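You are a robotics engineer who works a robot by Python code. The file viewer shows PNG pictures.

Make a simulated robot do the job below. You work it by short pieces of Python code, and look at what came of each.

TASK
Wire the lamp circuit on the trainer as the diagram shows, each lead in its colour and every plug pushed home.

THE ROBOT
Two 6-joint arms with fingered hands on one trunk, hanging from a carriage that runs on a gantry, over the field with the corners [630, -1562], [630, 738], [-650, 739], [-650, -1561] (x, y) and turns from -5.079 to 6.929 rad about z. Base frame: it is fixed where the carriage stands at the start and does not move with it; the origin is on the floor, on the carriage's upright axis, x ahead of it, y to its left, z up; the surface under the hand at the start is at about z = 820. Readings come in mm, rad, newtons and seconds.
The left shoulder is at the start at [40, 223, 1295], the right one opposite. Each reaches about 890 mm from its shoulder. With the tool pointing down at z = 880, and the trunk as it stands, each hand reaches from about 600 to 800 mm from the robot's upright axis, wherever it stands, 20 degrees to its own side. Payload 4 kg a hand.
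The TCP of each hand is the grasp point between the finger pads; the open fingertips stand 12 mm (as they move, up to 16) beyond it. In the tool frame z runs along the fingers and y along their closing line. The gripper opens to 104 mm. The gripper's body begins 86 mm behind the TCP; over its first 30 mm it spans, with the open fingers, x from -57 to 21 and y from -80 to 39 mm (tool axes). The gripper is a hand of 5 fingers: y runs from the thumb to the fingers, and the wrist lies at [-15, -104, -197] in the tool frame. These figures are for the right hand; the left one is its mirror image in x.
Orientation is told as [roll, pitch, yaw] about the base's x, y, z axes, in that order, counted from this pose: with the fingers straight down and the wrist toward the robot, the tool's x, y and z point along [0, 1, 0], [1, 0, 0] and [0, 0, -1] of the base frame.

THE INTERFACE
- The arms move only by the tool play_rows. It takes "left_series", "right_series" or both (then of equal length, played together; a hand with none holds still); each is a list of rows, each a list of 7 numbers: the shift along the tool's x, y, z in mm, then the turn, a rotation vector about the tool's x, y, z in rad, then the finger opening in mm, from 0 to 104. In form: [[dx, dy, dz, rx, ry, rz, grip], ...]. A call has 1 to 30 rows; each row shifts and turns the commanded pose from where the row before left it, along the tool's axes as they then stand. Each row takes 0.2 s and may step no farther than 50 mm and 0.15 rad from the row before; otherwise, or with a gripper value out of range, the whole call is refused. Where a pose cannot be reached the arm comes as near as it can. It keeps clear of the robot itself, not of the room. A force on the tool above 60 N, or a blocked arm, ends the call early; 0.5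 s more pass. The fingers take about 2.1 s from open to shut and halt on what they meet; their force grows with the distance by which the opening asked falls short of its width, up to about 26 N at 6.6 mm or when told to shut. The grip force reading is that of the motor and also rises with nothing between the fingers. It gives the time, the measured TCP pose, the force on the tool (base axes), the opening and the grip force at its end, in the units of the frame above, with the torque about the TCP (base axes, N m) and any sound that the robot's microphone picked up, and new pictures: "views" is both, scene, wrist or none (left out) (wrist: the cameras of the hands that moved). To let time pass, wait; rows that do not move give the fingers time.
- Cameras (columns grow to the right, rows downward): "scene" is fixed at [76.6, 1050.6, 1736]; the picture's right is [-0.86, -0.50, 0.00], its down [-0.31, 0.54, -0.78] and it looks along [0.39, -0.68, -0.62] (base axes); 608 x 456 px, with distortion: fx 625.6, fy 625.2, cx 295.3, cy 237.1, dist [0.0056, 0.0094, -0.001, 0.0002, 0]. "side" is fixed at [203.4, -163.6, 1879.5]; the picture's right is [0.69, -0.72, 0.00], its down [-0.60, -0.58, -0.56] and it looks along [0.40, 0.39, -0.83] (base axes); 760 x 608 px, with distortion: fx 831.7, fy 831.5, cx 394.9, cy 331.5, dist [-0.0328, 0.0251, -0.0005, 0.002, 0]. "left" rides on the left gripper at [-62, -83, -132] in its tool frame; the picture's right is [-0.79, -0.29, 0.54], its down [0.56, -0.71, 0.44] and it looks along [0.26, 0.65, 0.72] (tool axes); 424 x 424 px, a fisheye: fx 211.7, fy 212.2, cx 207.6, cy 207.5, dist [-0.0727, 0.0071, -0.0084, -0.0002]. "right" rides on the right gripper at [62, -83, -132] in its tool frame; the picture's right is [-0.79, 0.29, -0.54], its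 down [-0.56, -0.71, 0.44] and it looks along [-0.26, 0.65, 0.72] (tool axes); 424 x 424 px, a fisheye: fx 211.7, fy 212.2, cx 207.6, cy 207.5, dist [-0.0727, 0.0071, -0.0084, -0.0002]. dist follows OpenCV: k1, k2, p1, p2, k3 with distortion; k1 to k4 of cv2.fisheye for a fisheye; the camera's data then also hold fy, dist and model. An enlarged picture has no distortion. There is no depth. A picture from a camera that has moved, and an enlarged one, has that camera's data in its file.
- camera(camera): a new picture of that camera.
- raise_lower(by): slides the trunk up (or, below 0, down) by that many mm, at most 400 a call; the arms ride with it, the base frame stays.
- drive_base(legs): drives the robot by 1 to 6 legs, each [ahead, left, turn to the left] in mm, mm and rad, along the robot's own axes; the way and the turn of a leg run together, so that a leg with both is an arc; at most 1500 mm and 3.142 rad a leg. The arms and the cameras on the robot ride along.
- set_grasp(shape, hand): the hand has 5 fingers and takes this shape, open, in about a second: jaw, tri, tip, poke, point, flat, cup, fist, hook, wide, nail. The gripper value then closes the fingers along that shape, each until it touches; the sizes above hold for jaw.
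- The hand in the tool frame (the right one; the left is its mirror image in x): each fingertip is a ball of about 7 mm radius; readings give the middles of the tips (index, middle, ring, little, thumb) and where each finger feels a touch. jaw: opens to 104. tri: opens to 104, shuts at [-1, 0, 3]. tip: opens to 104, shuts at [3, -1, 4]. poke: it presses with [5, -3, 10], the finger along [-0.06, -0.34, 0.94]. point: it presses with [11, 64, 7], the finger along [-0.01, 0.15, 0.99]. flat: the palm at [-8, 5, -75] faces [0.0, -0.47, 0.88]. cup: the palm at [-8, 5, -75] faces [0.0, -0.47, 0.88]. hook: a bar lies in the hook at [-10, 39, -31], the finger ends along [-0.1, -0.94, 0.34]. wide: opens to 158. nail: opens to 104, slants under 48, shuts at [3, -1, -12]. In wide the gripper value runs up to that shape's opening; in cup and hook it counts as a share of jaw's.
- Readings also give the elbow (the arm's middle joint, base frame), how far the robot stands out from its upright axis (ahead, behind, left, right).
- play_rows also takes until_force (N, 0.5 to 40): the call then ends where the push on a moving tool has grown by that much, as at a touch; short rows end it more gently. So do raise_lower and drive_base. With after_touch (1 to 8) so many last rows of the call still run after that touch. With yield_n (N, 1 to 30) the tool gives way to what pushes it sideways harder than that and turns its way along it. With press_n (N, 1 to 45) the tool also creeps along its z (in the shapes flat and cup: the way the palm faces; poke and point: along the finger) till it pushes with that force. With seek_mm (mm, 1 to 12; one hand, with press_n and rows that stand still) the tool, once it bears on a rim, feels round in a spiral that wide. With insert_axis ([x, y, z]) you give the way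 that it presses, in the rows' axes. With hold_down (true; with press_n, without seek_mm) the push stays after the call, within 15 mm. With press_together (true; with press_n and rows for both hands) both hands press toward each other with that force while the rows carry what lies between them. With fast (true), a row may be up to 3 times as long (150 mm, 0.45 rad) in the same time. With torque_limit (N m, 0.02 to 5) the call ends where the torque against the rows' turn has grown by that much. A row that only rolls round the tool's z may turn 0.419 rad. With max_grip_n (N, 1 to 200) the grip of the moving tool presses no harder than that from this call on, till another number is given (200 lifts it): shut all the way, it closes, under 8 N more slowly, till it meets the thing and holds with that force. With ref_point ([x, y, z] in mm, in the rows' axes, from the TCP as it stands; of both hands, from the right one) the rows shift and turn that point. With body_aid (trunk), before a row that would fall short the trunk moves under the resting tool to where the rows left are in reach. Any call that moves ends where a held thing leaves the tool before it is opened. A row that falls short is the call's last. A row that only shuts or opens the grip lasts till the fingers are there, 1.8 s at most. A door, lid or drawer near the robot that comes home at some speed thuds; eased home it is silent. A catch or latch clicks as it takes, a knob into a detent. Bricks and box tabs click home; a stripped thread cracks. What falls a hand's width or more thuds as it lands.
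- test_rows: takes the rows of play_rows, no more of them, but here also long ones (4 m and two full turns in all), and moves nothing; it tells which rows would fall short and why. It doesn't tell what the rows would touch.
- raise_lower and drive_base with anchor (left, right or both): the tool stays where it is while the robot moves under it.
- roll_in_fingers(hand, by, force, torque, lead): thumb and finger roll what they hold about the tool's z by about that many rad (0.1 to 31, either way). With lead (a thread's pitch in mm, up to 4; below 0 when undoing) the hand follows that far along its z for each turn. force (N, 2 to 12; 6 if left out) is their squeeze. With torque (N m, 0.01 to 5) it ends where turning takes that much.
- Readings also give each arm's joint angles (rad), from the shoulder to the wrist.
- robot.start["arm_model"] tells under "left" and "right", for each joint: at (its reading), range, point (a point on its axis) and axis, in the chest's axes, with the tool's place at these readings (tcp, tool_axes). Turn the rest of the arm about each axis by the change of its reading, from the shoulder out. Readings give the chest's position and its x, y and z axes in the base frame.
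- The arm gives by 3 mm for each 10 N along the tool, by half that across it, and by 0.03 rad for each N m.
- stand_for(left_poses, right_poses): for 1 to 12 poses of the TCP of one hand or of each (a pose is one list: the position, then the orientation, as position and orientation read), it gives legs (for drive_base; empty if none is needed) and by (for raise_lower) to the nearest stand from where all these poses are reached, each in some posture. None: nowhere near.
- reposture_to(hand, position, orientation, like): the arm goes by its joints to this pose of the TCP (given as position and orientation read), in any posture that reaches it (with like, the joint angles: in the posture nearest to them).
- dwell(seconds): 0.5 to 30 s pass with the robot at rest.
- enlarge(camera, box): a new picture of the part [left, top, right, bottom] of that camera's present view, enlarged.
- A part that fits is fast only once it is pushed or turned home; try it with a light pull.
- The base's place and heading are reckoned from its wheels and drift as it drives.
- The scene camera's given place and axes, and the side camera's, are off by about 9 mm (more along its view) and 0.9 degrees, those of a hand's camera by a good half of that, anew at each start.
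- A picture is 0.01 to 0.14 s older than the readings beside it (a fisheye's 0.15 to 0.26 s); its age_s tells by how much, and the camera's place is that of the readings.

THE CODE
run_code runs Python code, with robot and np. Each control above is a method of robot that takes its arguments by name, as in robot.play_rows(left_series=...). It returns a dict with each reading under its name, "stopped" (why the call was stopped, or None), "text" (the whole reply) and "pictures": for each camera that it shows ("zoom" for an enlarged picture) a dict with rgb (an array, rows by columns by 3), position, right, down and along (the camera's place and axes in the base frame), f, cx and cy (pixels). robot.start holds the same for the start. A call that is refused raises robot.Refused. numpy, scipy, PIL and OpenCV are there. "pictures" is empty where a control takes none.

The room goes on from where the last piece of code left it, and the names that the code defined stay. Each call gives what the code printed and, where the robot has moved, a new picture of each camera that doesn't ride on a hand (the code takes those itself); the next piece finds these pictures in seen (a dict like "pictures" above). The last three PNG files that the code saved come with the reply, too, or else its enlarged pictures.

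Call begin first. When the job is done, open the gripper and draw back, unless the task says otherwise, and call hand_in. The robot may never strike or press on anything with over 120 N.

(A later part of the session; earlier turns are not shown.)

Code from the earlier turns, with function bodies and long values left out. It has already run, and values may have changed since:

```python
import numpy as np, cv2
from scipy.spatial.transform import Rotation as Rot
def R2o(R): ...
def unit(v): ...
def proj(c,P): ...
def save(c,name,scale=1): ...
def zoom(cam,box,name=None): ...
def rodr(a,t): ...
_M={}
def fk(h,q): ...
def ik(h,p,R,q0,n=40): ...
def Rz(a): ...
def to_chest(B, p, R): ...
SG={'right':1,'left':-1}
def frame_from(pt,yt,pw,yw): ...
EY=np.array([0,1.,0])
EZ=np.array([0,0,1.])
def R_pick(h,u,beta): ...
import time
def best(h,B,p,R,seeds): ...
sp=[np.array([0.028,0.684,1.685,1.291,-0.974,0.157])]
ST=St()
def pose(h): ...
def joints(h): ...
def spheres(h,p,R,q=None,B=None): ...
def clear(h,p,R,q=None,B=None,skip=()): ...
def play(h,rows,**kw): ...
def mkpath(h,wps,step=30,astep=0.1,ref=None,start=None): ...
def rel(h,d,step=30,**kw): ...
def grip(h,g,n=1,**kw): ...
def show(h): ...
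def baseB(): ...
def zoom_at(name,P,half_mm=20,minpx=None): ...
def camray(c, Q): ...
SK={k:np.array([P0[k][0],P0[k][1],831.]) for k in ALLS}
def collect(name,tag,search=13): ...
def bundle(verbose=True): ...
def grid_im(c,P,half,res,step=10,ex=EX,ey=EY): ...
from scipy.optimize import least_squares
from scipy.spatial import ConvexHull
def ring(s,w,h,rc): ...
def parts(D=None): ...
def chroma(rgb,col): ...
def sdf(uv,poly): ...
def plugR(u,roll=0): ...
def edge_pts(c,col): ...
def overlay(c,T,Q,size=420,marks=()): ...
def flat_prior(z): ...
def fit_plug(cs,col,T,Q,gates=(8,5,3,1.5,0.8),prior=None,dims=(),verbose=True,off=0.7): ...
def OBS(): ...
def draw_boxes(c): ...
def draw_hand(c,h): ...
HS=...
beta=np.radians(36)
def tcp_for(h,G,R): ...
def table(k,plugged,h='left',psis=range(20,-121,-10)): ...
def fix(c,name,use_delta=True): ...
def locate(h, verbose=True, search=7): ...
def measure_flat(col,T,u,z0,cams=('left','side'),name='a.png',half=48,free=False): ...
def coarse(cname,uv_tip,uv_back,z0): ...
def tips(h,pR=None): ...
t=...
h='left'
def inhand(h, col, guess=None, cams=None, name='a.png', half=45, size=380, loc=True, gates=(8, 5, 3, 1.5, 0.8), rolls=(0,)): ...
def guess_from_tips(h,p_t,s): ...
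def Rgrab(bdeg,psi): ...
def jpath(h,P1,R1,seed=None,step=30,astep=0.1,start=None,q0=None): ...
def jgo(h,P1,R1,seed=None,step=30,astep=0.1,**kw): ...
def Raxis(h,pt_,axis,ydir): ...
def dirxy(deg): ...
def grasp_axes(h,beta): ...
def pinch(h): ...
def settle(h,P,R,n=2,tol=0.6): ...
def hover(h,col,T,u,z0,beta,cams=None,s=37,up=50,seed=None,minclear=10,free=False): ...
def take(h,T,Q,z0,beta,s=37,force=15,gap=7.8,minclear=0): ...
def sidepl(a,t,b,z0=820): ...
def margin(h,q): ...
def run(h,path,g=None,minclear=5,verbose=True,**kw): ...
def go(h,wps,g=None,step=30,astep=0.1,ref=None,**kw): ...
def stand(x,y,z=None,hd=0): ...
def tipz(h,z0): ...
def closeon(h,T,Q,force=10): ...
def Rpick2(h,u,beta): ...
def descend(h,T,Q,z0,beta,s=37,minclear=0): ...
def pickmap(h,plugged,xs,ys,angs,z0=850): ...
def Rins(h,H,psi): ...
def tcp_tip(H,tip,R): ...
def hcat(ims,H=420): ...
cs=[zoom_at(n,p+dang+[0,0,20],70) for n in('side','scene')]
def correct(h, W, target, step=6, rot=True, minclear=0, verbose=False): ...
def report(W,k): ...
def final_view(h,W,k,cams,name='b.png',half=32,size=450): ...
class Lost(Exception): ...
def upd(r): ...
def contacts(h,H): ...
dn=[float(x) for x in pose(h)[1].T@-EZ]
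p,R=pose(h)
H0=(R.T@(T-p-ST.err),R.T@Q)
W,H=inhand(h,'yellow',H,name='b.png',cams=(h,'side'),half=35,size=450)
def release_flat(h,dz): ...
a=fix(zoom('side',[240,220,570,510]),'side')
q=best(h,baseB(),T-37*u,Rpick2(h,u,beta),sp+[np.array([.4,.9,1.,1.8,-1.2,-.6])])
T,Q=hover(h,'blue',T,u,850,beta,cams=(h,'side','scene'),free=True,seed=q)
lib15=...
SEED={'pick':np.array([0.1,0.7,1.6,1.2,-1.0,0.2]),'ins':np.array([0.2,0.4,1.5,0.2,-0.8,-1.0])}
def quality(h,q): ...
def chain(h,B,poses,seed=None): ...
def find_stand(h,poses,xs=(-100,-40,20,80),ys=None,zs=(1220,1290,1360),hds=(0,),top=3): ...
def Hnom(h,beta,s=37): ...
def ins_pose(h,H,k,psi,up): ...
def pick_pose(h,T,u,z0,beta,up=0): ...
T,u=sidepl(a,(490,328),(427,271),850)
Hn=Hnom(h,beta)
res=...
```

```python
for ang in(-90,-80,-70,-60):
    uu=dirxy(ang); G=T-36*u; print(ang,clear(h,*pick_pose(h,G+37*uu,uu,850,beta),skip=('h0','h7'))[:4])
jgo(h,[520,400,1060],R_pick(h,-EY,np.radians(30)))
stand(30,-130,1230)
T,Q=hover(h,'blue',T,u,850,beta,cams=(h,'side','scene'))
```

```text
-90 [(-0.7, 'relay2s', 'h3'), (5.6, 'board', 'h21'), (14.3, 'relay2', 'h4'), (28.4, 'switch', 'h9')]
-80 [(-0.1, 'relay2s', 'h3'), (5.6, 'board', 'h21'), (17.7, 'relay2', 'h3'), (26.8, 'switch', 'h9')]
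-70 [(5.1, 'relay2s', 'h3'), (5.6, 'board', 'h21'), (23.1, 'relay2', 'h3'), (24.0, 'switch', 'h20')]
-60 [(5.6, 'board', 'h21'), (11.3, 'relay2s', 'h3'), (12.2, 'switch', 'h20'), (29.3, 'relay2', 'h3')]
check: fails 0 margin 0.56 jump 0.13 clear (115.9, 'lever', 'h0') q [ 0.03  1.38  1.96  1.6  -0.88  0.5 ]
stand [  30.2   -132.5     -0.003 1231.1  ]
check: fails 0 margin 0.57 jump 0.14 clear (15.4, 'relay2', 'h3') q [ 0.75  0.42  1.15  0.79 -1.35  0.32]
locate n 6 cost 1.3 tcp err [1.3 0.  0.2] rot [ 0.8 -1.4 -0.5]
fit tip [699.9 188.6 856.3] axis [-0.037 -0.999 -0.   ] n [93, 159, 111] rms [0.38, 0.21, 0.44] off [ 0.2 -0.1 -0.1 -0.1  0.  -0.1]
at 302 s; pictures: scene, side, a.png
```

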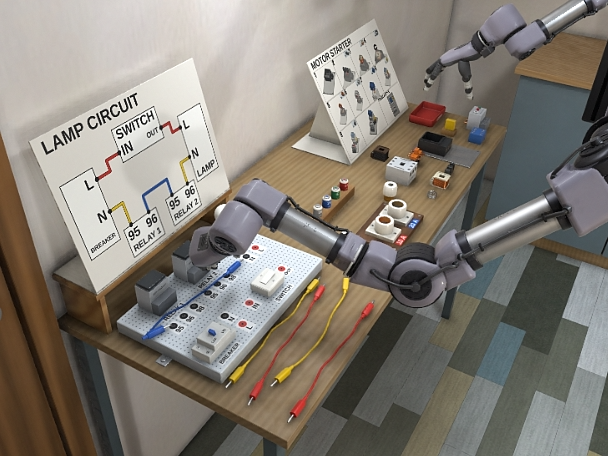

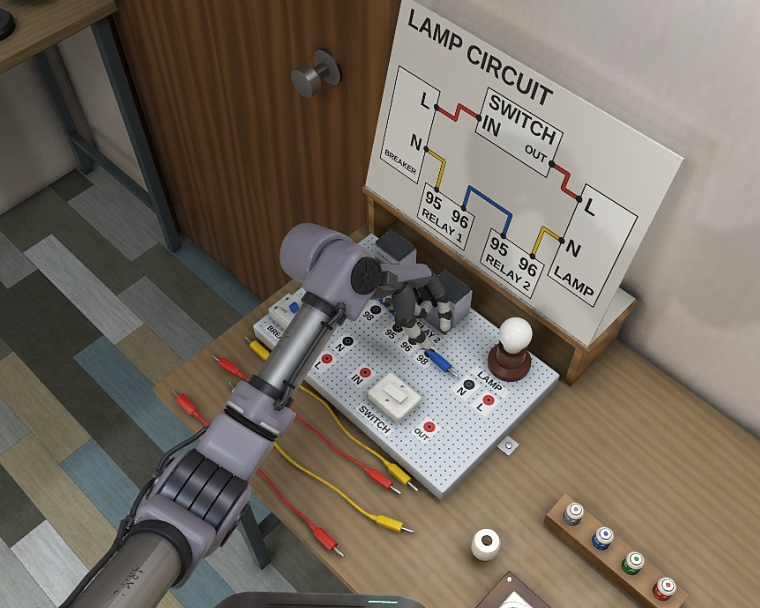

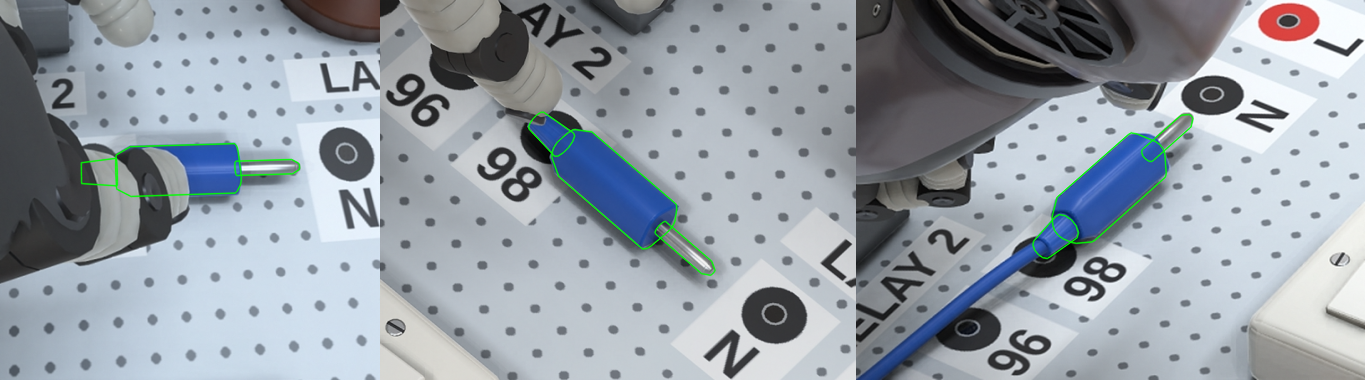

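```python
ROLL=0.06
def turned(T,Q,ang,s=37):
    G=T-s*Q[:,0]; uu=dirxy(ang); return G+s*uu,plugR(uu)
def pinch_up(h,col,T,Q,z0,cams=None,press=4,force=10,lift=25):
    dn=[float(x) for x in pose(h)[1].T@-EZ]
    play(h,[[0,0,0,0,0,0,0]]*5,press_n=press,insert_axis=dn,max_grip_n=force); show(h)
    rel(h,[0,0,8],step=2.7); rel(h,[0,0,lift-8],step=6); show(h)
    g=guess_from_tips(h,grasp_axes(h,beta)[0],37); g=(g[0]+3*(pose(h)[1].T@-EZ),g[1])
    W,H=inhand(h,col,g,name='b.png',cams=cams or (h,'side','scene')); contacts(h,H); return W,H
T2,Q2=turned(T,Q,-69)
descend(h,T2,Q2,850,beta)
W,H=pinch_up(h,'blue',T2,Q2,850)
```

```text
check: fails 0 margin 0.46 jump 0.11 clear (9.8, 'board', 'h0') q [ 0.52  0.31  1.4   0.4  -1.17  0.83]
clear at grasp [(6.4, 'board', 'h21'), (6.7, 'relay2s', 'h3')]
  tips z [ 9.7 10.9] xy err [ 0.6 -0.4] Fz -0.4 gf 0.0 touch None
  tips z [ 9.4 10.5] xy err [-0.2  1. ] Fz 0.5 gf 0.0 touch [[-3.1, 19.5, 12.5], None, None, None, None]
left [699.5, 229.2, 860.1] [-0.616, 0.132, 0.636] F [-0.7, -1.0, 3.66] w 11.1 gf 10.1 tips [-6.1, 9.9, 3.4] [-1.0, -11.5, 2.1] [('left_touch', [[-4.4, 6.6, 3.2], None, None, None, [-0.6, -7.9, 6.2]])]
left [700.5, 231.2, 882.6] [-0.614, 0.132, 0.636] F [1.0, 0.2, 0.3] w 10.1 gf 4.9 tips [-5.8, 11.3, 3.4] [-0.1, -11.1, 2.4] [('left_touch', [[-3.8, 6.6, 4.8], None, None, None, [-1.7, -5.9, 4.4]])]
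locate n 4 cost 4.6 tcp err [ 0.2 -0.3 -3. ] rot [0.1 0.9 0.5]
fit tip [708.7 188.5 879.6] axis [ 0.194 -0.981  0.02 ] n [106, 140, 0] rms [0.18, 0.17, None] off [-0.1  0.6  0.3 -0.5  0.   0. ] 
in tool: tip [-30.3 -18.6  24.4] axis [-0.718 -0.426  0.551] grip at s=39.5 off axis 2.2 world tip [708.7 188.5 879.6] [ 0.194 -0.981  0.02 ]
plug frame:  index c[-41.9  13.4  -0.9] t[-40.6   8.5  -2.3] thumb c[-37.   -9.1   0.8] t[-37.   -3.6  -0.9] gf 4.9
at 310 s; pictures: scene, side, b.png
```

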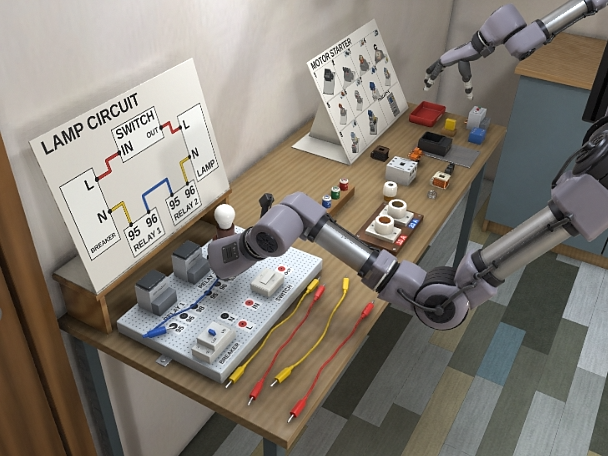

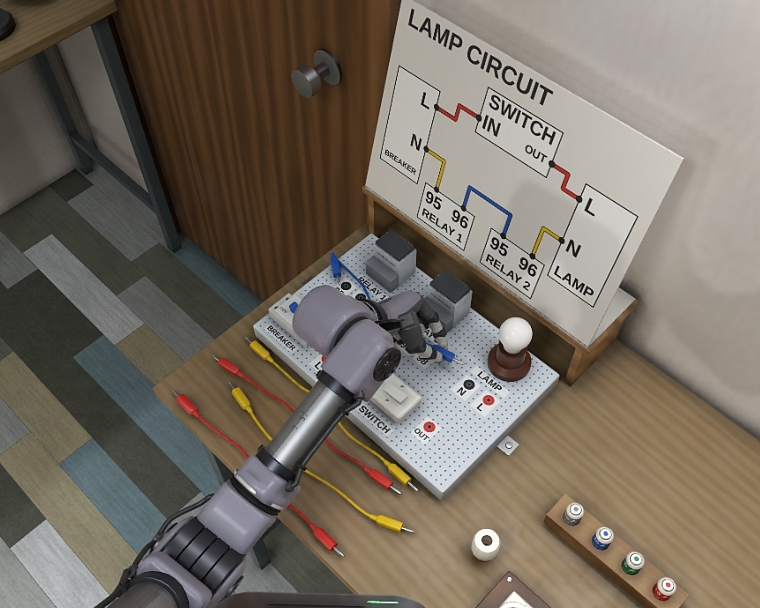

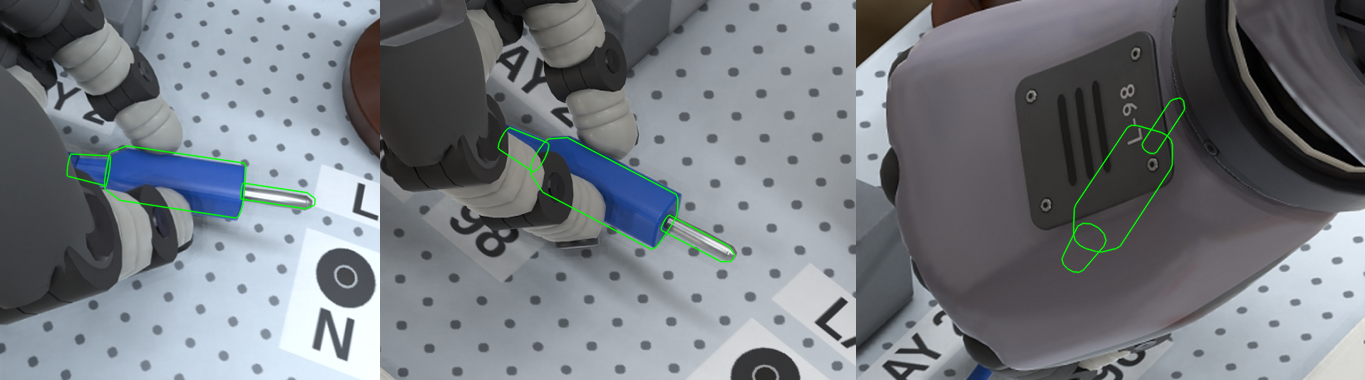

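```python
p,R=pose(h); Ri=Rins(h,H,-40)
path=mkpath(h,[(p+[-5,20,50],R)],step=15); path+=jpath(h,[680,330,1090],Ri,step=15,astep=0.07,start=path[-1]); path+=mkpath(h,[([675,260,1150],Ri),([672,172,1150],Ri)],step=10,start=path[-1])
run(h,path); upd(robot.dwell(seconds=1.5)); show(h)
p,R=pose(h); cs=[zoom_at(n,p+[15,15,-240],70) for n in('side','scene')]; save(hcat([c['rgb'] for c in cs]),'a.png')
```

```text
check: fails 0 margin 0.17 jump 0.06 clear (19.1, 'relay2s', 'h1') q [ 0.6   0.02  2.05  0.01 -1.27 -0.81]
heard thud
STOPPED: stopped in row 21 (left hand): the held thing left the tool; the commanded pose is now the measured one
Traceback (most recent call last):
  File "code57", line 4, in <module>
    run(h,path); upd(robot.dwell(seconds=1.5)); show(h)
    ~~~^^^^^^^^
  File "code50", line 9, in upd
    if 'left the tool' in r['stopped'] and not getattr(ST,'allow_loss',False): raise Lost()
                                                                               ^^^^^^^^^^^^
Lost
at 315 s; pictures: scene, side
```

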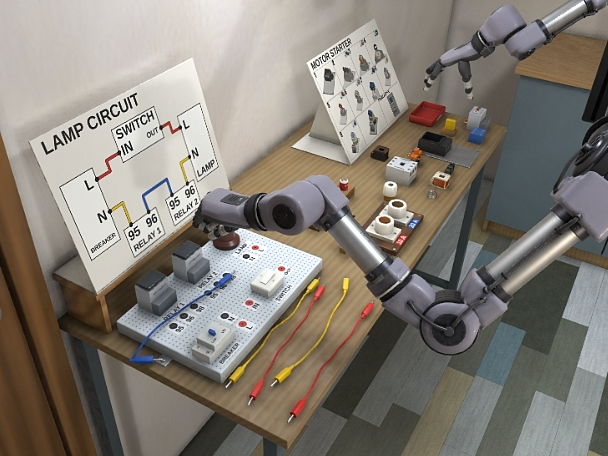

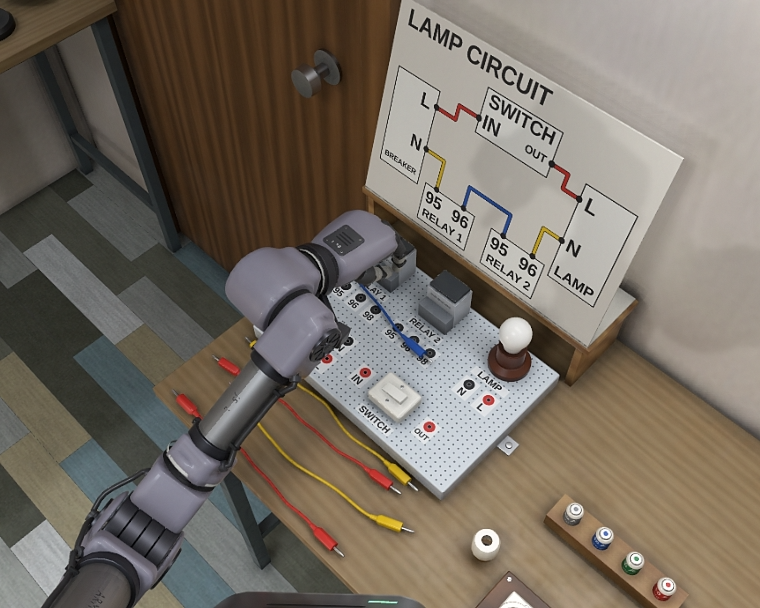

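```python
grip(h,26); jgo(h,[520,380,1080],R_pick(h,-EY,np.radians(20)))
HS_TIP=list(HS)
HS_TRI=[s for i,s in enumerate(HS) if i not in(13,14,15)]+[((-10,16,3),7.5),((-10,26,-7),8.5),((-10,30,-17),8.5),((-10,34,-28),10),((-10,33,-50),10)]
SHAPE={'left':'tip','right':'tip'}
def spheres(h,p,R,q=None,B=None):
    S=HS_TRI if SHAPE[h]=='tri' else HS_TIP
    out=[(p+R@(np.array(c,float)*[SG[h],1,1]),r,'h%d'%i) for i,(c,r) in enumerate(S)]
    if q is not None:
        P,Q,pts,axs=fk(h,q); W=pts@Rz(B[2]).T+np.array([B[0],B[1],B[3]])
        out+=[(W[5],48,'w5'),(W[4],52,'w4'),(W[2],62,'elbow')]+[(W[3]+(W[4]-W[3])*t,42,'fore') for t in(0,.25,.5,.75)]+[(W[1]+(W[2]-W[1])*t,50,'upper') for t in(.33,.66)]
    return out
def pairclear(Sa,Sb):
    A=np.array([s[0] for s in Sa]); Bc=np.array([s[0] for s in Sb]); D=np.linalg.norm(A[:,None]-Bc[None],axis=2)-np.array([s[1] for s in Sa])[:,None]-np.array([s[1] for s in Sb])[None]
    i,j=np.unravel_index(D.argmin(),D.shape); return round(float(D[i,j]),1),Sa[i][2],Sb[j][2]
def HA(h,s=24):
    a=np.array([-0.96*SG[h],0.28,0]); c=np.array([0.28*SG[h],0.96,0]); return np.array([2.7*SG[h],-2,6.2])+s*a,np.c_[a,c,np.cross(a,c)]
def handover_poses(A,Bh,tip,phi,e,th,rho,HAh=None,sB=43,back=0,tiltB=0):
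    a=np.cos(e)*dirxy(phi)+np.sin(e)*EZ; Ha=HAh or HA(A); n=unit(np.cross(EZ,a))*SG[A]   # horizontal normal, away from the robot
    RA=frame_from(Ha[1][:,0],EY,a,rodr(a,th)@n); PA=np.array(tip)-RA@Ha[0]
    RB=frame_from(np.array([SG[Bh]*np.sin(tiltB),0,np.cos(tiltB)]),EY,a,rodr(a,rho)@n); PB=np.array(tip)-(sB+back)*a-RB@np.array([0,0,3.])
    return (PA,RA),(PB,RB)
SHAPE['left']='tri'
(PA,RA),(PB,RB)=handover_poses('right','left',[0,0,0],-90,0,0,0); print(R2o(RA),R2o(RB),pairclear(spheres('right',PA,RA),spheres('left',PB,RB)))
seeds=[np.array(s) for s in([0.1,0.7,1.6,1.2,-1.0,0.2],[-0.4,2.0,2.2,0.9,-0.64,1.27],[0.3,0.3,1.6,0,-1.2,0],[0,1.5,1.8,1.6,-1,0],[-0.3,1.9,1.8,1.5,-1.,0.5])]
def bestq(h,B,P,R):
    pc,Rc=to_chest(B,P,R); b=(-1,None)
    for s in seeds:
        q,ok=ik(h,pc,Rc,s,25)
        if ok:
            v=min(margin(h,q),-q[4]-0.15,q[2]-0.5)
            if v>b[0]: b=(v,q)
    return b
t=time.time(); res=[]; B0=(0,0,0,1300)
for phi in(-120,-90,-60,-30):
  for e in(0,-0.35,-0.7):
    for x,y,z in[(550,0,-320),(550,-120,-320),(550,-240,-320),(450,-120,-320),(550,120,-320)]:
        pa,pb=handover_poses('right','left',[x,y,1300+z],phi,e,0,0)
        vb,qb=bestq('left',B0,*pb)
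        if vb<0.05: continue
        va,qa=bestq('right',B0,*pa)
        if va>0.05: res.append((round(min(va,vb),2),phi,e,(x,y,z),np.round(qa,1),np.round(qb,1),pairclear(spheres('right',*pa,qa,B0),spheres('left',*pb,qb,B0))))
res.sort(key=lambda r:-r[0])
for r in res[:12]: print(r)
print(time.time()-t)
save(zoom('scene',[110,250,260,380]),'a.png')
```

```text
Traceback (most recent call last):
  File "code58", line 2, in <module>
    grip(h,26); jgo(h,[520,380,1080],R_pick(h,-EY,np.radians(20)))
                ~~~^^^^^^^^^^^^^^^^^^^^^^^^^^^^^^^^^^^^^^^^^^^^^^^
AssertionError: no ik
at 316 s; pictures: scene, side
```

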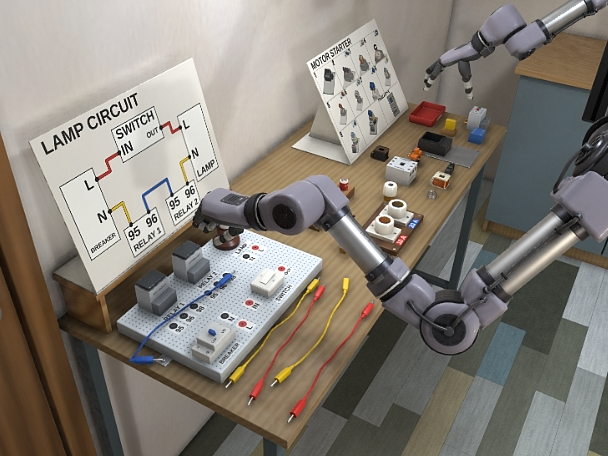

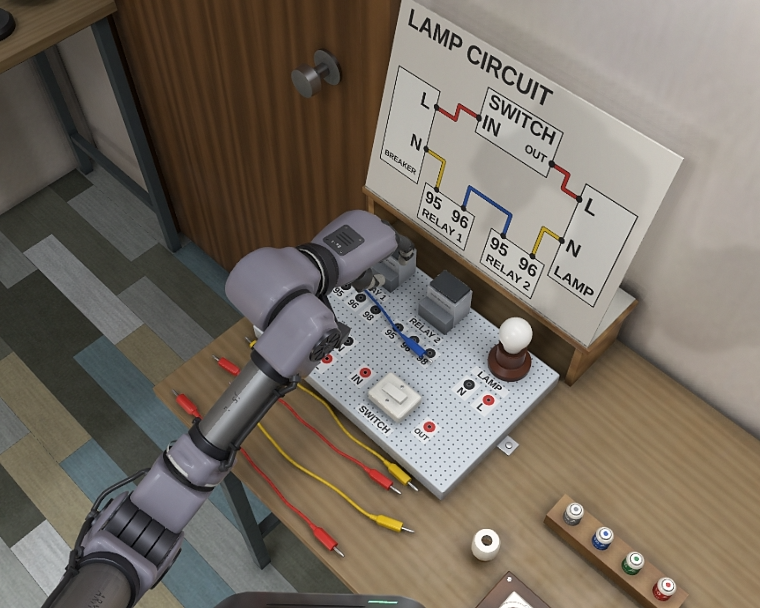

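```python
seeds=[np.array(s) for s in([0.1,0.7,1.6,1.2,-1.0,0.2],[-0.4,2.0,2.2,0.9,-0.64,1.27],[0.3,0.3,1.6,0,-1.2,0],[0,1.5,1.8,1.6,-1,0],[-0.3,1.9,1.8,1.5,-1.,0.5])]
def bestq(h,B,P,R,near=None):
    pc,Rc=to_chest(B,P,R); b=(-1,None); bs=-9
    for s in ([near] if near is not None else [])+seeds:
        q,ok=ik(h,pc,Rc,s,30)
        if ok:
            v=min(margin(h,q),-q[4]-0.15,q[2]-0.5); sc=v if near is None else min(v,0.2)-0.05*np.abs(q-near).sum()
            if sc>bs: b=(v,q); bs=sc
    return b
def jgo(h,P1,R1,seed=None,step=30,astep=0.1,**kw):
    if seed is None: seed=bestq(h,baseB(),P1,R1,joints(h))[1]
    return run(h,jpath(h,P1,R1,seed,step,astep),**kw)
jgo(h,[560,380,1080],R_pick(h,-EY,np.radians(20)))
HS_TIP=list(HS)
HS_TRI=[s for i,s in enumerate(HS) if i not in(13,14,15)]+[((-10,16,3),7.5),((-10,26,-7),8.5),((-10,30,-17),8.5),((-10,34,-28),10),((-10,33,-50),10)]
SHAPE={'left':'tip','right':'tip'}
def spheres(h,p,R,q=None,B=None):
    S=HS_TRI if SHAPE[h]=='tri' else HS_TIP
    out=[(p+R@(np.array(c,float)*[SG[h],1,1]),r,'h%d'%i) for i,(c,r) in enumerate(S)]
    if q is not None:
        P,Q,pts,axs=fk(h,q); W=pts@Rz(B[2]).T+np.array([B[0],B[1],B[3]])
        out+=[(W[5],48,'w5'),(W[4],52,'w4'),(W[2],62,'elbow')]+[(W[3]+(W[4]-W[3])*t,42,'fore') for t in(0,.25,.5,.75)]+[(W[1]+(W[2]-W[1])*t,50,'upper') for t in(.33,.66)]
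    return out
def pairclear(Sa,Sb):
    A=np.array([s[0] for s in Sa]); Bc=np.array([s[0] for s in Sb]); D=np.linalg.norm(A[:,None]-Bc[None],axis=2)-np.array([s[1] for s in Sa])[:,None]-np.array([s[1] for s in Sb])[None]
    i,j=np.unravel_index(D.argmin(),D.shape); return round(float(D[i,j]),1),Sa[i][2],Sb[j][2]
def HA(h,s=24):
    a=np.array([-0.96*SG[h],0.28,0]); c=np.array([0.28*SG[h],0.96,0]); return np.array([2.7*SG[h],-2,6.2])+s*a,np.c_[a,c,np.cross(a,c)]
def handover_poses(A,Bh,tip,phi,e,th,rho,HAh=None,sB=43,back=0,tiltB=0):
    a=np.cos(e)*dirxy(phi)+np.sin(e)*EZ; Ha=HAh or HA(A); n=unit(np.cross(EZ,a))*SG[A]   # horizontal normal, away from the robot
    RA=frame_from(Ha[1][:,0],EY,a,rodr(a,th)@n); PA=np.array(tip)-RA@Ha[0]
    RB=frame_from(np.array([SG[Bh]*np.sin(tiltB),0,np.cos(tiltB)]),EY,a,rodr(a,rho)@n); PB=np.array(tip)-(sB+back)*a-RB@np.array([0,0,3.])
    return (PA,RA),(PB,RB)
SHAPE['left']='tri'
(PA,RA),(PB,RB)=handover_poses('right','left',[0,0,0],-90,0,0,0); print(R2o(RA),R2o(RB),pairclear(spheres('right',PA,RA),spheres('left',PB,RB)))
t=time.time(); res=[]; B0=(0,0,0,1300)
for phi in(-120,-90,-60,-30):
  for e in(0,-0.35,-0.7):
    for x,y,z in[(550,0,-320),(550,-120,-320),(550,-240,-320),(450,-120,-320),(550,120,-320)]:
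        pa,pb=handover_poses('right','left',[x,y,1300+z],phi,e,0,0)
        vb,qb=bestq('left',B0,*pb)
        if vb<0.05: continue
        va,qa=bestq('right',B0,*pa)
        if va>0.05: res.append((round(min(va,vb),2),phi,e,(x,y,z),np.round(qa,1),np.round(qb,1),pairclear(spheres('right',*pa,qa,B0),spheres('left',*pb,qb,B0))))
res.sort(key=lambda r:-r[0])
for r in res[:10]: print(r)
print(time.time()-t)
save(zoom('scene',[110,250,260,380]),'a.png')
```

```text
check: fails 0 margin 0.56 jump 0.15 clear (108.3, 'card', 'h3') q [ 0.53  1.12  1.66  1.38 -1.45  0.26]
[ 0.     0.    -0.284] [-1.571  0.     0.   ] (3.0, 'h7', 'h7')
4.863670110702515
at 318 s; pictures: scene, side, a.png
```

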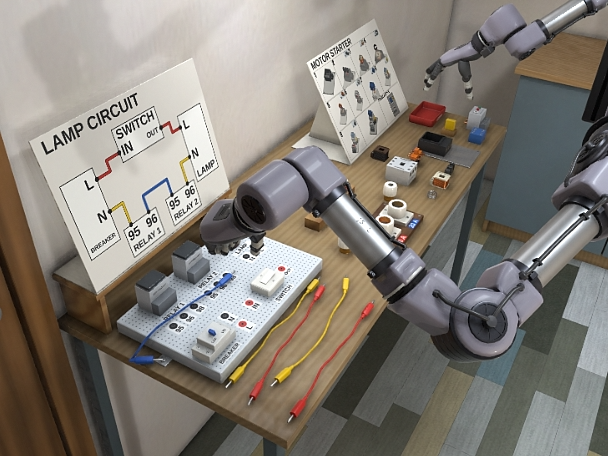

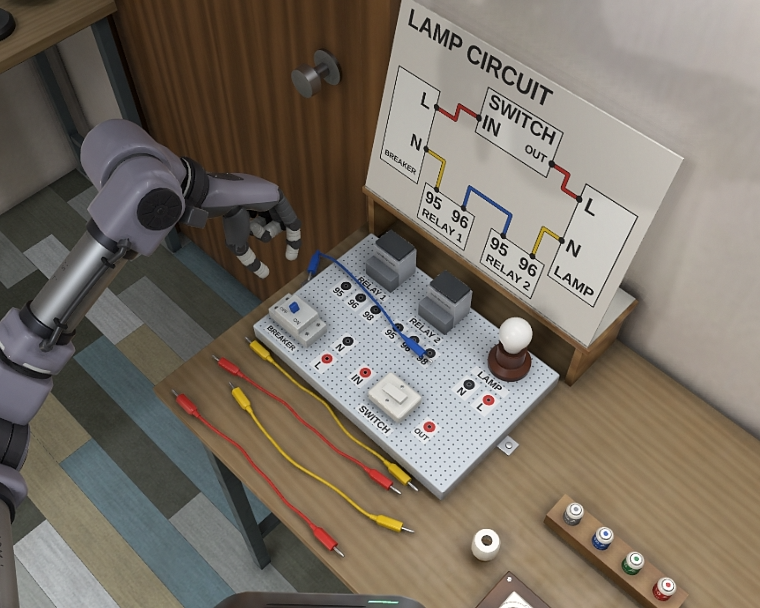

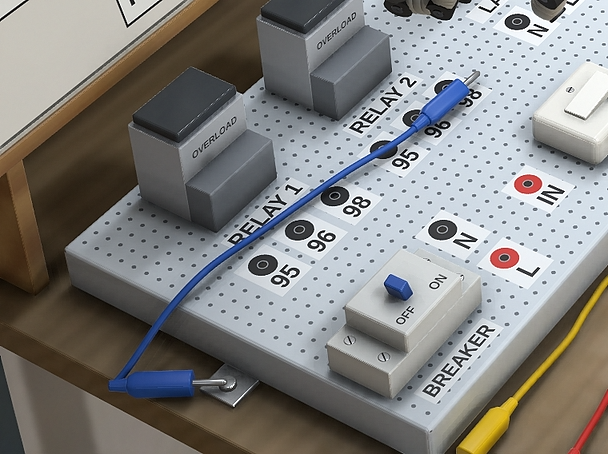

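```python
for q in([0.3,-0.27,1.74,-0.85,-1.4,1.61],[0.72,-0.08,1.81,-0.1,-1.3,-0.95]): print(fk('left',np.array(q))[2][2:5])
def margin(h,q):
    r=_M[h]['rng']; return min(np.minimum(q-r[:,0],r[:,1]-q).min(),q[1]+0.15+max(0,q[0]-0.45)*0.8)
t=time.time(); res=[]; rng=np.random.default_rng(1); seeds_all=seeds; seeds=[np.array([0.7,0.,1.4,0.3,-1.2,0.]),np.array([0.7,0.,1.4,-0.8,-1.2,1.5])]
while time.time()-t<40:
    x,y,z=rng.uniform(550,800),rng.uniform(-120,120),rng.uniform(-350,-50); phi=rng.uniform(-130,-20); e=rng.uniform(-0.8,0.1); th=rng.uniform(-0.7,0.7); rho=th+rng.choice([0,0,np.pi/2,-np.pi/2])
    pa,pb=handover_poses('right','left',[x,y,1300+z],phi,e,th,rho)
    vb,qb=bestq('left',B0,*pb)
    if vb<0.05: continue
    va,qa=bestq('right',B0,*pa)
    if va>0.05: res.append((round(float(min(va,vb)),2),int(phi),round(e,2),round(th,2),round(float(rho),2),(int(x),int(y),int(z)),np.round(qa,1),np.round(qb,1),pairclear(spheres('right',*pa,qa,B0),spheres('left',*pb,qb,B0))))
res.sort(key=lambda r:-r[0]); print(len(res))
for r in res[:14]: print(r)
```

```text
[[ 166.955  131.244 -307.908]
 [ 268.616  127.675 -289.709]
 [ 438.854  189.331 -166.067]]
[[ 288.965  195.535 -237.921]
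 [ 370.433  194.997 -174.347]
 [ 489.332  261.585   -2.595]]
23
(0.23, -60, -0.8, 0.17, 1.74, (721, -57, -53), array([ 1.3, -0.1,  1. ,  0.7, -1.6,  0.5]), array([ 1.1, -0.2,  1.3,  1. , -1.4, -0.8]), (7.4, 'h7', 'h0'))
(0.19, -49, -0.64, 0.5, 2.08, (787, -109, -158), array([ 1.2,  0. ,  0.9,  0.8, -1.2,  0.1]), array([ 1.1, -0.2,  0.8,  1.2, -1.1, -1.5]), (7.4, 'h7', 'h0'))
(0.17, -57, -0.35, 0.21, 1.79, (708, -78, -214), array([ 0.9, -0.2,  1.3,  0.2, -1.5,  0.1]), array([ 0.7, -0.1,  1.3,  1.6, -1. , -1.5]), (7.4, 'h7', 'h0'))
(0.16, -83, -0.58, 0.3, 0.3, (792, -100, -222), array([ 1. , -0.2,  1. ,  0.1, -1.1,  0.6]), array([ 1.1, -0.2,  0.7,  0.8, -0.8,  0.1]), (3.0, 'h7', 'h7'))
(0.16, -121, -0.63, -0.69, -0.69, (660, -58, -274), array([ 1. , -0.2,  1. ,  0.3, -1.7,  1. ]), array([ 1.1, -0.2,  0.8,  0.5, -1.5,  0.7]), (3.0, 'h7', 'h7'))
(0.15, -50, -0.32, 0.16, 1.73, (753, -29, -137), array([ 1.3, -0.3,  0.8,  0.3, -1.4,  0. ]), array([ 0.8, -0.1,  1.3,  1.5, -0.9, -1.3]), (7.4, 'h7', 'h0'))
(0.14, -98, -0.51, 0.04, 0.04, (713, -112, -325), array([ 0.8, -0.3,  1.2, -0.1, -1.3,  0.7]), array([ 0.9, -0.2,  0.7,  0.9, -1. ,  0.1]), (3.0, 'h7', 'h7'))
(0.14, -65, -0.66, -0.05, 1.52, (667, -69, -169), array([ 1. , -0.2,  1.3,  0.5, -1.8,  0.4]), array([ 0.7, -0.2,  1.6,  1. , -1.2, -0.8]), (7.4, 'h7', 'h0'))
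(0.13, -68, -0.65, 0.33, 0.33, (797, -36, -182), array([ 1.2, -0.2,  0.8,  0.3, -1.1,  0.4]), array([ 0.9, -0.3,  1.1,  0.3, -0.9,  0.5]), (3.0, 'h7', 'h7'))
(0.11, -85, -0.54, -0.16, 1.41, (628, -89, -288), array([ 0.7, -0.3,  1.5,  0.1, -1.7,  0.5]), array([ 0.7, -0.1,  1.1,  1.5, -1.3, -1.2]), (7.4, 'h7', 'h0'))
(0.1, -45, -0.59, 0.57, -1.01, (781, 74, -220), array([ 1.1, -0.3,  0.7,  0.6, -0.9,  0. ]), array([ 1. , -0.3,  1.1, -0.2, -1.6,  2.1]), (11.1, 'h7', 'h7'))
(0.1, -95, -0.72, -0.15, -0.15, (733, -94, -331), array([ 1. , -0.1,  0.9,  0.3, -1.3,  0.6]), array([ 1. , -0.3,  0.8,  0.4, -1. ,  0.4]), (3.0, 'h7', 'h7'))
(0.1, -68, -0.79, -0.26, 1.31, (646, 44, -67), array([ 1.4, -0.3,  0.9,  0.6, -1.9,  0.6]), array([ 0.9,  0. ,  1.8,  1.1, -1.5, -0.2]), (7.4, 'h7', 'h0'))
(0.09, -97, -0.56, -0.37, -0.37, (707, -88, -223), array([ 1.2, -0.2,  0.8,  0.2, -1.6,  0.7]), array([ 1. , -0.3,  1.1,  0.4, -1.4,  0.8]), (3.0, 'h7', 'h7'))
at 318 s; pictures: none, as the robot has not moved
```

```python
seeds=seeds_all+[np.array([0.2,0.2,1.7,-0.4,-1.3,1.7])]; SHAPE['left']='tip'
ROLL=0.0
jgo(h,[520,330,1080],R_pick(h,-EY,np.radians(10)))
stand(-90,-290,1240)
a=fix(zoom('side',[160,320,470,600]),'side')
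T,u=np.array([502.,85,826]),np.array([0.43,-0.9,0])
T,Q=hover(h,'yellow',T,u,820,0.0,cams=(h,'side'),s=41)
descend(h,T,Q,820,0.0,s=41)
def pinch_up(h,col,T,Q,z0,beta,s=37,cams=None,press=3,force=15,lift=25,name='b.png'):
    dn=[float(x) for x in pose(h)[1].T@-EZ]
    play(h,[[0,0,0,0,0,0,0]]*5,press_n=press,insert_axis=dn,max_grip_n=force); show(h)
    rel(h,[0,0,8],step=2.7); rel(h,[0,0,lift-8],step=6); show(h)
    g=guess_from_tips(h,grasp_axes(h,beta)[0],s); g=(g[0]+3*(pose(h)[1].T@-EZ),g[1])
    W,H=inhand(h,col,g,name=name,cams=cams or (h,'side','scene')); contacts(h,H); return W,H
W,H=pinch_up(h,'yellow',T,Q,820,0.0,s=41,name='a.png')
```

```text
Traceback (most recent call last):
  File "code61", line 4, in <module>
    jgo(h,[520,330,1080],R_pick(h,-EY,np.radians(10)))
    ~~~^^^^^^^^^^^^^^^^^^^^^^^^^^^^^^^^^^^^^^^^^^^^^^^
  File "code59", line 13, in jgo
    return run(h,jpath(h,P1,R1,seed,step,astep),**kw)
                 ~~~~~^^^^^^^^^^^^^^^^^^^^^^^^^
AssertionError: no ik
at 318 s; pictures: none, as the robot has not moved
```

```python
stand(-90,-290,1240)
T,u=np.array([502.,85,826]),np.array([0.43,-0.9,0])
T,Q=hover(h,'yellow',T,u,820,0.0,cams=(h,'side'),s=41)
descend(h,T,Q,820,0.0,s=41)
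def pinch_up(h,col,T,Q,z0,beta,s=37,cams=None,press=3,force=15,lift=25,name='b.png'):
    dn=[float(x) for x in pose(h)[1].T@-EZ]
    play(h,[[0,0,0,0,0,0,0]]*5,press_n=press,insert_axis=dn,max_grip_n=force); show(h)
    rel(h,[0,0,8],step=2.7); rel(h,[0,0,lift-8],step=6); show(h)
    g=guess_from_tips(h,grasp_axes(h,beta)[0],s); g=(g[0]+3*(pose(h)[1].T@-EZ),g[1])
    W,H=inhand(h,col,g,name=name,cams=cams or (h,'side','scene')); contacts(h,H); return W,H
W,H=pinch_up(h,'yellow',T,Q,820,0.0,s=41,name='a.png')
```

```text
stand [ -90.8   -290.5     -0.003 1238.6  ]
check: fails 0 margin 0.39 jump 0.16 clear (50.7, 'table', 'h7') q [ 0.39  0.24  1.64 -0.2  -1.49  0.66]
locate n 7 cost 1.0 tcp err [-1.  -0.4  0.5] rot [-0.4  1.   1.9]
fit tip [499.  84. 826.] axis [ 0.39  -0.921 -0.002] n [113, 54] rms [0.15, 0.14] off [ 0.  0. -0. -0.] 
check: fails 0 margin 0.36 jump 0.03 clear (8.9, 'table', 'h7') q [ 0.35  0.21  1.56 -0.22 -1.36  0.66]
clear at grasp [(11.6, 'table', 'h1'), (34.7, 'board', 'h3')]
  tips z [10.8 10.4] xy err [-0.1  0.3] Fz 1.6 gf 0.1 touch [None, None, None, None, [-3.9, -25.4, 12.1]]
left [483.8, 127.1, 831.3] [-0.001, -0.043, 0.685] F [-0.96, -0.41, 3.14] w 9.5 gf 14.9 tips [-6.0, 10.0, 2.6] [1.9, -10.2, 2.0] [('left_touch', [[-5.0, 5.6, 3.3], None, None, None, [-0.3, -6.7, 5.3]])]
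left [482.6, 127.0, 857.5] [-0.001, -0.043, 0.685] F [0.6, 0.6, -1.0] w 9.3 gf 14.5 tips [-6.1, 10.2, 3.9] [1.0, -10.6, 2.3] [('left_touch', [[-5.0, 6.3, 2.3], None, None, None, [-1.9, -4.7, 3.4]])]
locate n 6 cost 5.4 tcp err [ 0.2 -1.4 -0.6] rot [-0.5 -0.2  1.2]
fit tip [499.9  84.9 851.9] axis [ 0.352 -0.935  0.035] n [90, 62, 38] rms [0.26, 0.22, 0.21] off [ 0.   0.  -0.   0.  -0.1  0. ] 
in tool: tip [-42.3 -12.9   4.5] axis [-0.947 -0.318 -0.048] grip at s=41.6 off axis 3.5 world tip [499.9  84.9 851.9] [ 0.352 -0.935  0.035]
plug frame:  index c[-41.6  10.4   2. ] t[-41.3   6.5   3.8] thumb c[-41.6 -11.4   4.8] t[-40.8  -5.    3.3] gf 14.5
at 333 s; pictures: scene, side, a.png
```

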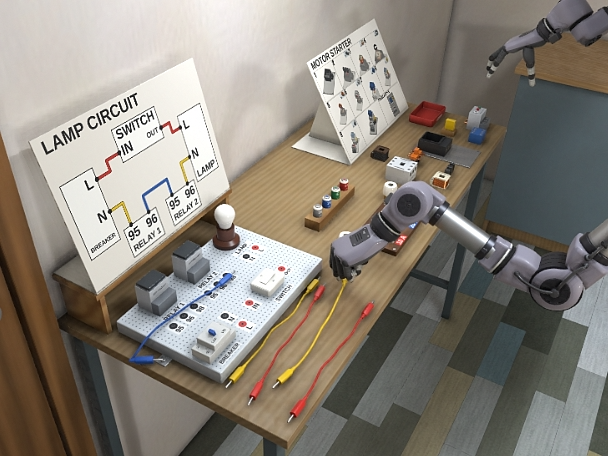

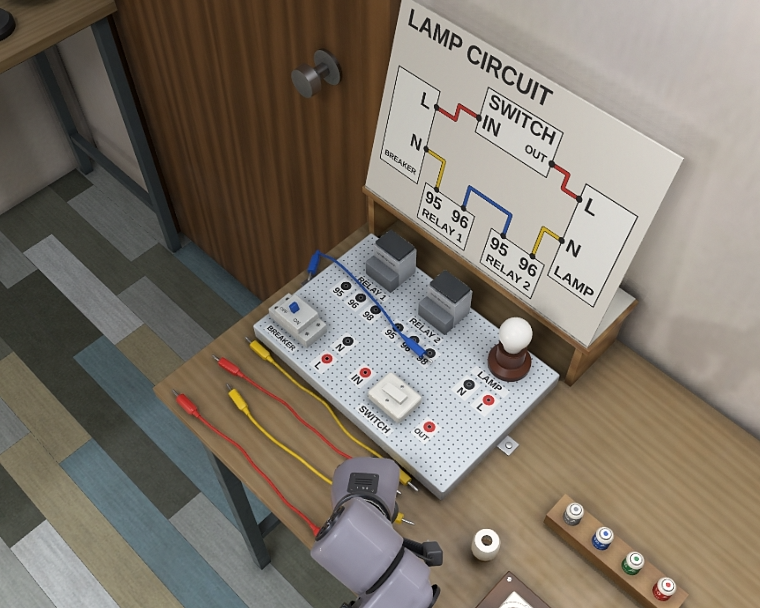

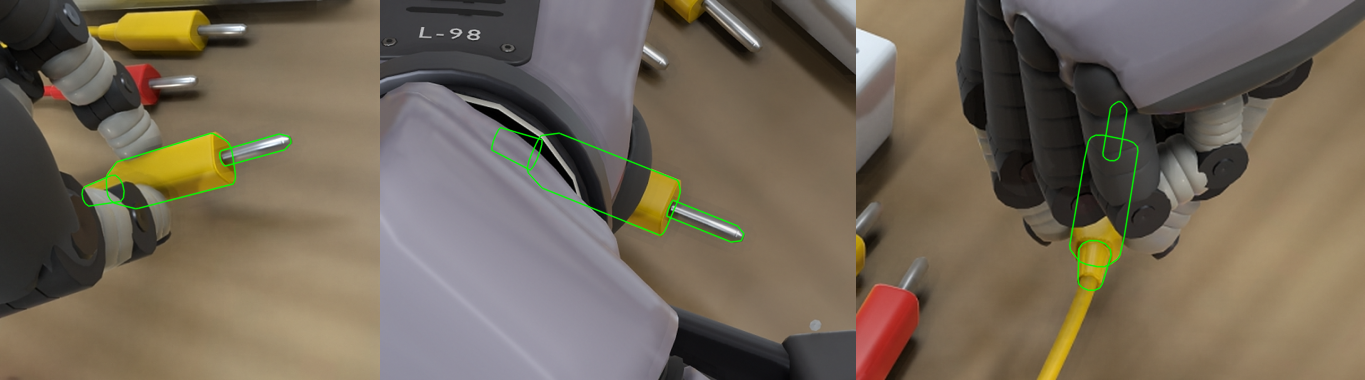

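```python
def cline(h):
    f=np.array(ST.r[h+'_fingertips']); return unit(f[0]-f[4])
def backdir(h,psi): return dirxy(psi+90*SG[h])
def Rtilt(h,p0,c,gam,psi):
    g=np.radians(gam); return frame_from(p0,c,np.cos(g)*backdir(h,psi)-np.sin(g)*EZ,dirxy(psi))
k='BN'; psi=-30; p0=H[1][:,0].copy(); c0=cline(h)
p,R=pose(h); R1=Rtilt(h,p0,c0,10,0)
go(h,[(p+[0,20,50],R),([545,250,940],R1)],step=15)
B=baseB(); upd(robot.drive_base(legs=[[-20-B[0],-140-B[1],0]],anchor=h)); print(baseB())
R2=Rtilt(h,p0,c0,55,psi)
go(h,[(tcp_tip(H,SK[k]+[0,0,50],R2),R2),(tcp_tip(H,SK[k]+[0,0,12],R2),R2)],step=12,astep=0.08); upd(robot.dwell(seconds=0.5)); show(h)
W,H=inhand(h,'yellow',H,name=None); contacts(h,H); report(W,k); final_view(h,W,k,(h,'side','scene'),size=400)
```

```text
check: fails 0 margin 0.39 jump 0.06 clear (39.3, 'table', 'h7') q [ 0.61  0.47  1.35  0.11 -1.24  0.14]
(-21.1, -141.7, np.float64(-0.002699993439028698), 1239.2)
check: fails 0 margin 0.33 jump 0.08 clear (16.5, 'breakerb', 'h7') q [ 0.34  0.34  1.33 -0.33 -0.44 -0.28]
left [644.9, 367.2, 903.0] [0.973, -0.318, -0.402] F [-0.07, -0.42, -0.47] w 9.8 gf 15.0 tips [-5.7, 9.5, 3.0] [1.0, -10.6, 2.3] [('left_touch', [[-5.1, 5.8, 3.6], None, None, None, [-0.9, -4.7, 2.9]])]
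locate n 6 cost 0.9 tcp err [0.9 0.2 1. ] rot [ 0.7 -0.6  0.2]
fit tip [633.6 348.7 862.9] axis [-0.292 -0.502 -0.814] n [71, 0, 56] rms [0.26, None, 0.43] off [ 0.  0. -0. -0. -0.  0.] 
in tool: tip [-43.5 -16.5   3.1] axis [-0.945 -0.323 -0.055] grip at s=44.1 off axis 3.4 world tip [633.6 348.7 862.9] [-0.292 -0.502 -0.814]
plug frame:  index c[-44.2  12.6   1.2] t[-43.6   8.8   0.9] thumb c[-44.   -8.4   4.1] t[-44.1  -2.3   2.9] gf 15.0
>> tip-socket [-2.5  1.4 12.9] tilt deg [-16.7 -28.8]
at 345 s; pictures: scene, side, b.png
```

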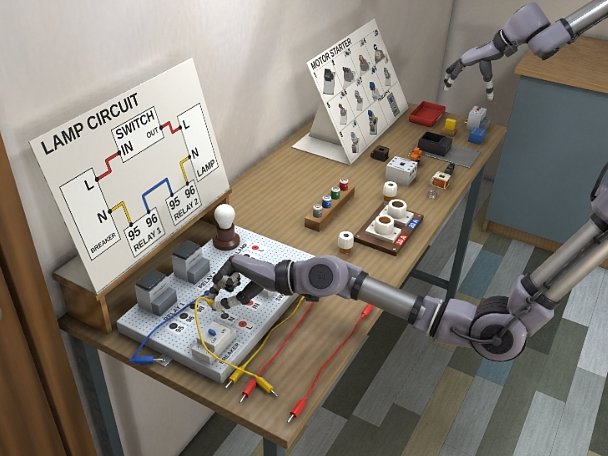

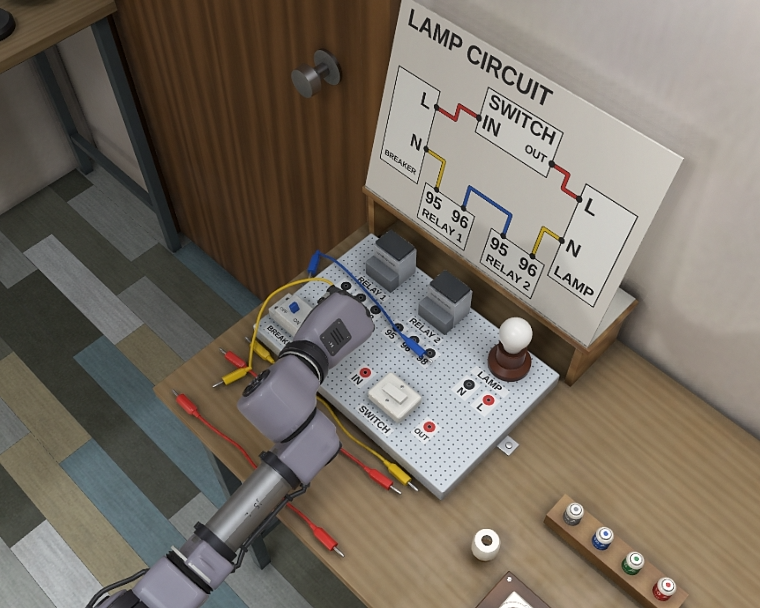

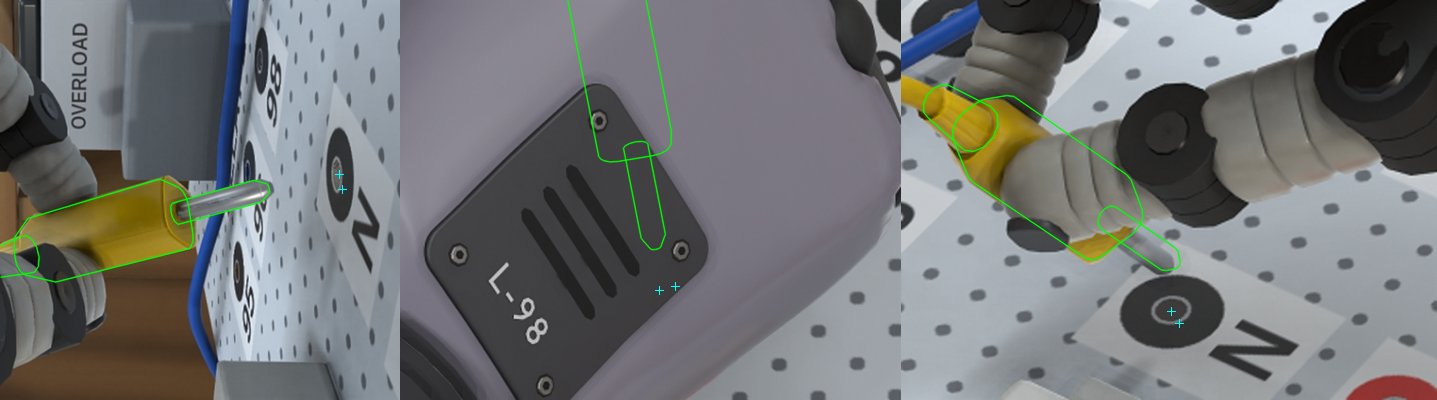

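```python
lib16=r'''
from scipy.ndimage import map_coordinates
def pin_view(c,T,a,rng_mm=3.5,smin=0.):
    # 2D fit of the pin's outline; returns pixel of the axis points at s=2 and s=15 and a score
    f=cv2.GaussianBlur(c['rgb'].astype(np.float32),(0,0),1.2); gx=cv2.Sobel(f,cv2.CV_32F,1,0)/8; gy=cv2.Sobel(f,cv2.CV_32F,0,1)/8
    A,Bp=proj(c,[T-2*a,T-15*a]); L=np.linalg.norm(A-Bp); e=(A-Bp)/L; n=np.array([-e[1],e[0]])
    v=unit(T-c['position']); sv=unit(np.cross(v,a)); k=np.abs((proj(c,T-2*a+sv)-A)@n); ka=np.abs((proj(c,T-2*a+unit(np.cross(sv,v)))-A)@e); fs=np.sqrt(max(1-(v@a)**2,0.05))
    ss=np.linspace(max(0.5,smin-2),12 if v@a>0.3 else 14,22)*L/13; side=[(-s,sg*2*k,0,1) for s in ss for sg in(1,-1)]
    ext=max(2*fs+0.9*np.sqrt(1-fs**2),2*np.sqrt(1-fs**2))
    cap=[(np.cos(t)*ext*ka,np.sin(t)*(1.75 if abs(t)<1.1 else 1.95)*k,np.cos(t),np.sin(t)) for t in np.linspace(-1.2,1.2,11)]
    def score(pts,da,dl,th):
        P=np.array(pts); e2=e*np.cos(th)+n*np.sin(th); n2=np.array([-e2[1],e2[0]]); X=A+da*ka*e+dl*k*n+P[:,:1]*e2+P[:,1:2]*n2; N=P[:,2:3]*e2+P[:,3:4]*n2
        ix=np.clip(np.round(X).astype(int),0,[f.shape[1]-1,f.shape[0]-1]); g=np.linalg.norm(gx[ix[:,1],ix[:,0]]*N[:,:1]+gy[ix[:,1],ix[:,0]]*N[:,1:],axis=1)
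        return np.sqrt(np.minimum(g,25)).mean()
    b=max((score(side,0,dl,th)-2*th*th,dl,th) for dl in np.arange(-rng_mm,rng_mm,0.1) for th in np.arange(-0.16,0.161,0.02))
    b2=max((score(cap,da,b[1]+da*ka/k*np.tan(b[2]),b[2])-0.02*da*da,da) for da in np.arange(-3,3,0.1)) if smin==0 else (0,0)
    e2=e*np.cos(b[2])+n*np.sin(b[2]); A2=A+b[1]*k*n+b2[1]*ka*e2
    return dict(A=A2,e=e2,L=L,k=k,ka=ka,s=b[0],sc=b2[0],d=(b[1],b2[1],b[2]))
def fit_pin(cams,W,half=15,rng_mm=3.5,smin=0.,verbose=True):
    T,Q=W; a=Q[:,0]; cs=[zoom_at(n,T-6*a,half,minpx=14) for n in cams]; V=[pin_view(c,T,a,rng_mm,smin) for c in cs]
    def res(x):
        a2=Rot.from_rotvec(x[3]*Q[:,1]+x[4]*Q[:,2]).apply(a); T2=T+x[:3]; out=[x[:3]/2.5,x[3:]/0.025]
        for c,v in zip(cs,V):
            n=np.array([-v['e'][1],v['e'][0]]); A,Bp=proj(c,[T2-2*a2,T2-13*a2])-v['A']
            out.append([A@n/v['k']/0.2,Bp@n/v['k']/0.2,A@v['e']/v['ka']/(0.4 if smin==0 else 50)])
        return np.concatenate(out)
    s=least_squares(res,np.zeros(5),loss='soft_l1'); x=s.x; Rr=Rot.from_rotvec(x[3]*Q[:,1]+x[4]*Q[:,2]).as_matrix()
    if verbose: print('pin fit shift',np.round(x[:3],1),'cost %.1f'%s.cost,[(np.round(v['d'],2).tolist(),round(float(v['s']),1),round(float(v['sc']),1)) for v in V])
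    ST.pin_cs=cs; ST.pin_cost=s.cost
    return T+x[:3],Rr@Q
def pin_pic(W,k,name='b.png',size=360):
    ims=[]
    for c in ST.pin_cs:
        s=size/c['rgb'].shape[0]; im=cv2.resize(c['rgb'],None,fx=s,fy=s,interpolation=cv2.INTER_AREA); uv=(proj(c,W[0]+parts()[2]@W[1].T)+.5)*s-.5; hh=uv[ConvexHull(uv).vertices]
        for i in range(len(hh)):
            for t in np.linspace(0,1,max(2,int(np.linalg.norm(hh[i]-hh[i-1])/7)),endpoint=False): cv2.circle(im,tuple(int(round(x)) for x in hh[i-1]+(hh[i]-hh[i-1])*t),1,(0,255,0),-1)
        uv=(proj(c,SK[k])+.5)*s-.5; cv2.drawMarker(im,(int(round(uv[0])),int(round(uv[1]))),(0,255,255),cv2.MARKER_CROSS,7,1); ims.append(im)
    save(hcat(ims,size),name)
def to_tool(W): pt,Rt=ST.true; return Rt.T@(W[0]-pt),Rt.T@W[1]
'''
open('lib16.py','w').write(lib16); exec(lib16)
W2=fit_pin((h,'scene'),W); report(W2,k); print(to_tool(W2)[0]); pin_pic(W2,k,size=450)
```

```text
pin fit shift [4.9 0.5 0.2] cost 11.5 [([-2.5, -1.1, -0.0], 3.5, 2.9), ([1.1, -0.5, -0.0], 3.3, 4.5)]
>> tip-socket [ 2.4  1.9 13.1] tilt deg [-17.3 -28.6]
[-43.18  -12.35    5.681]
at 345 s; pictures: b.png
```

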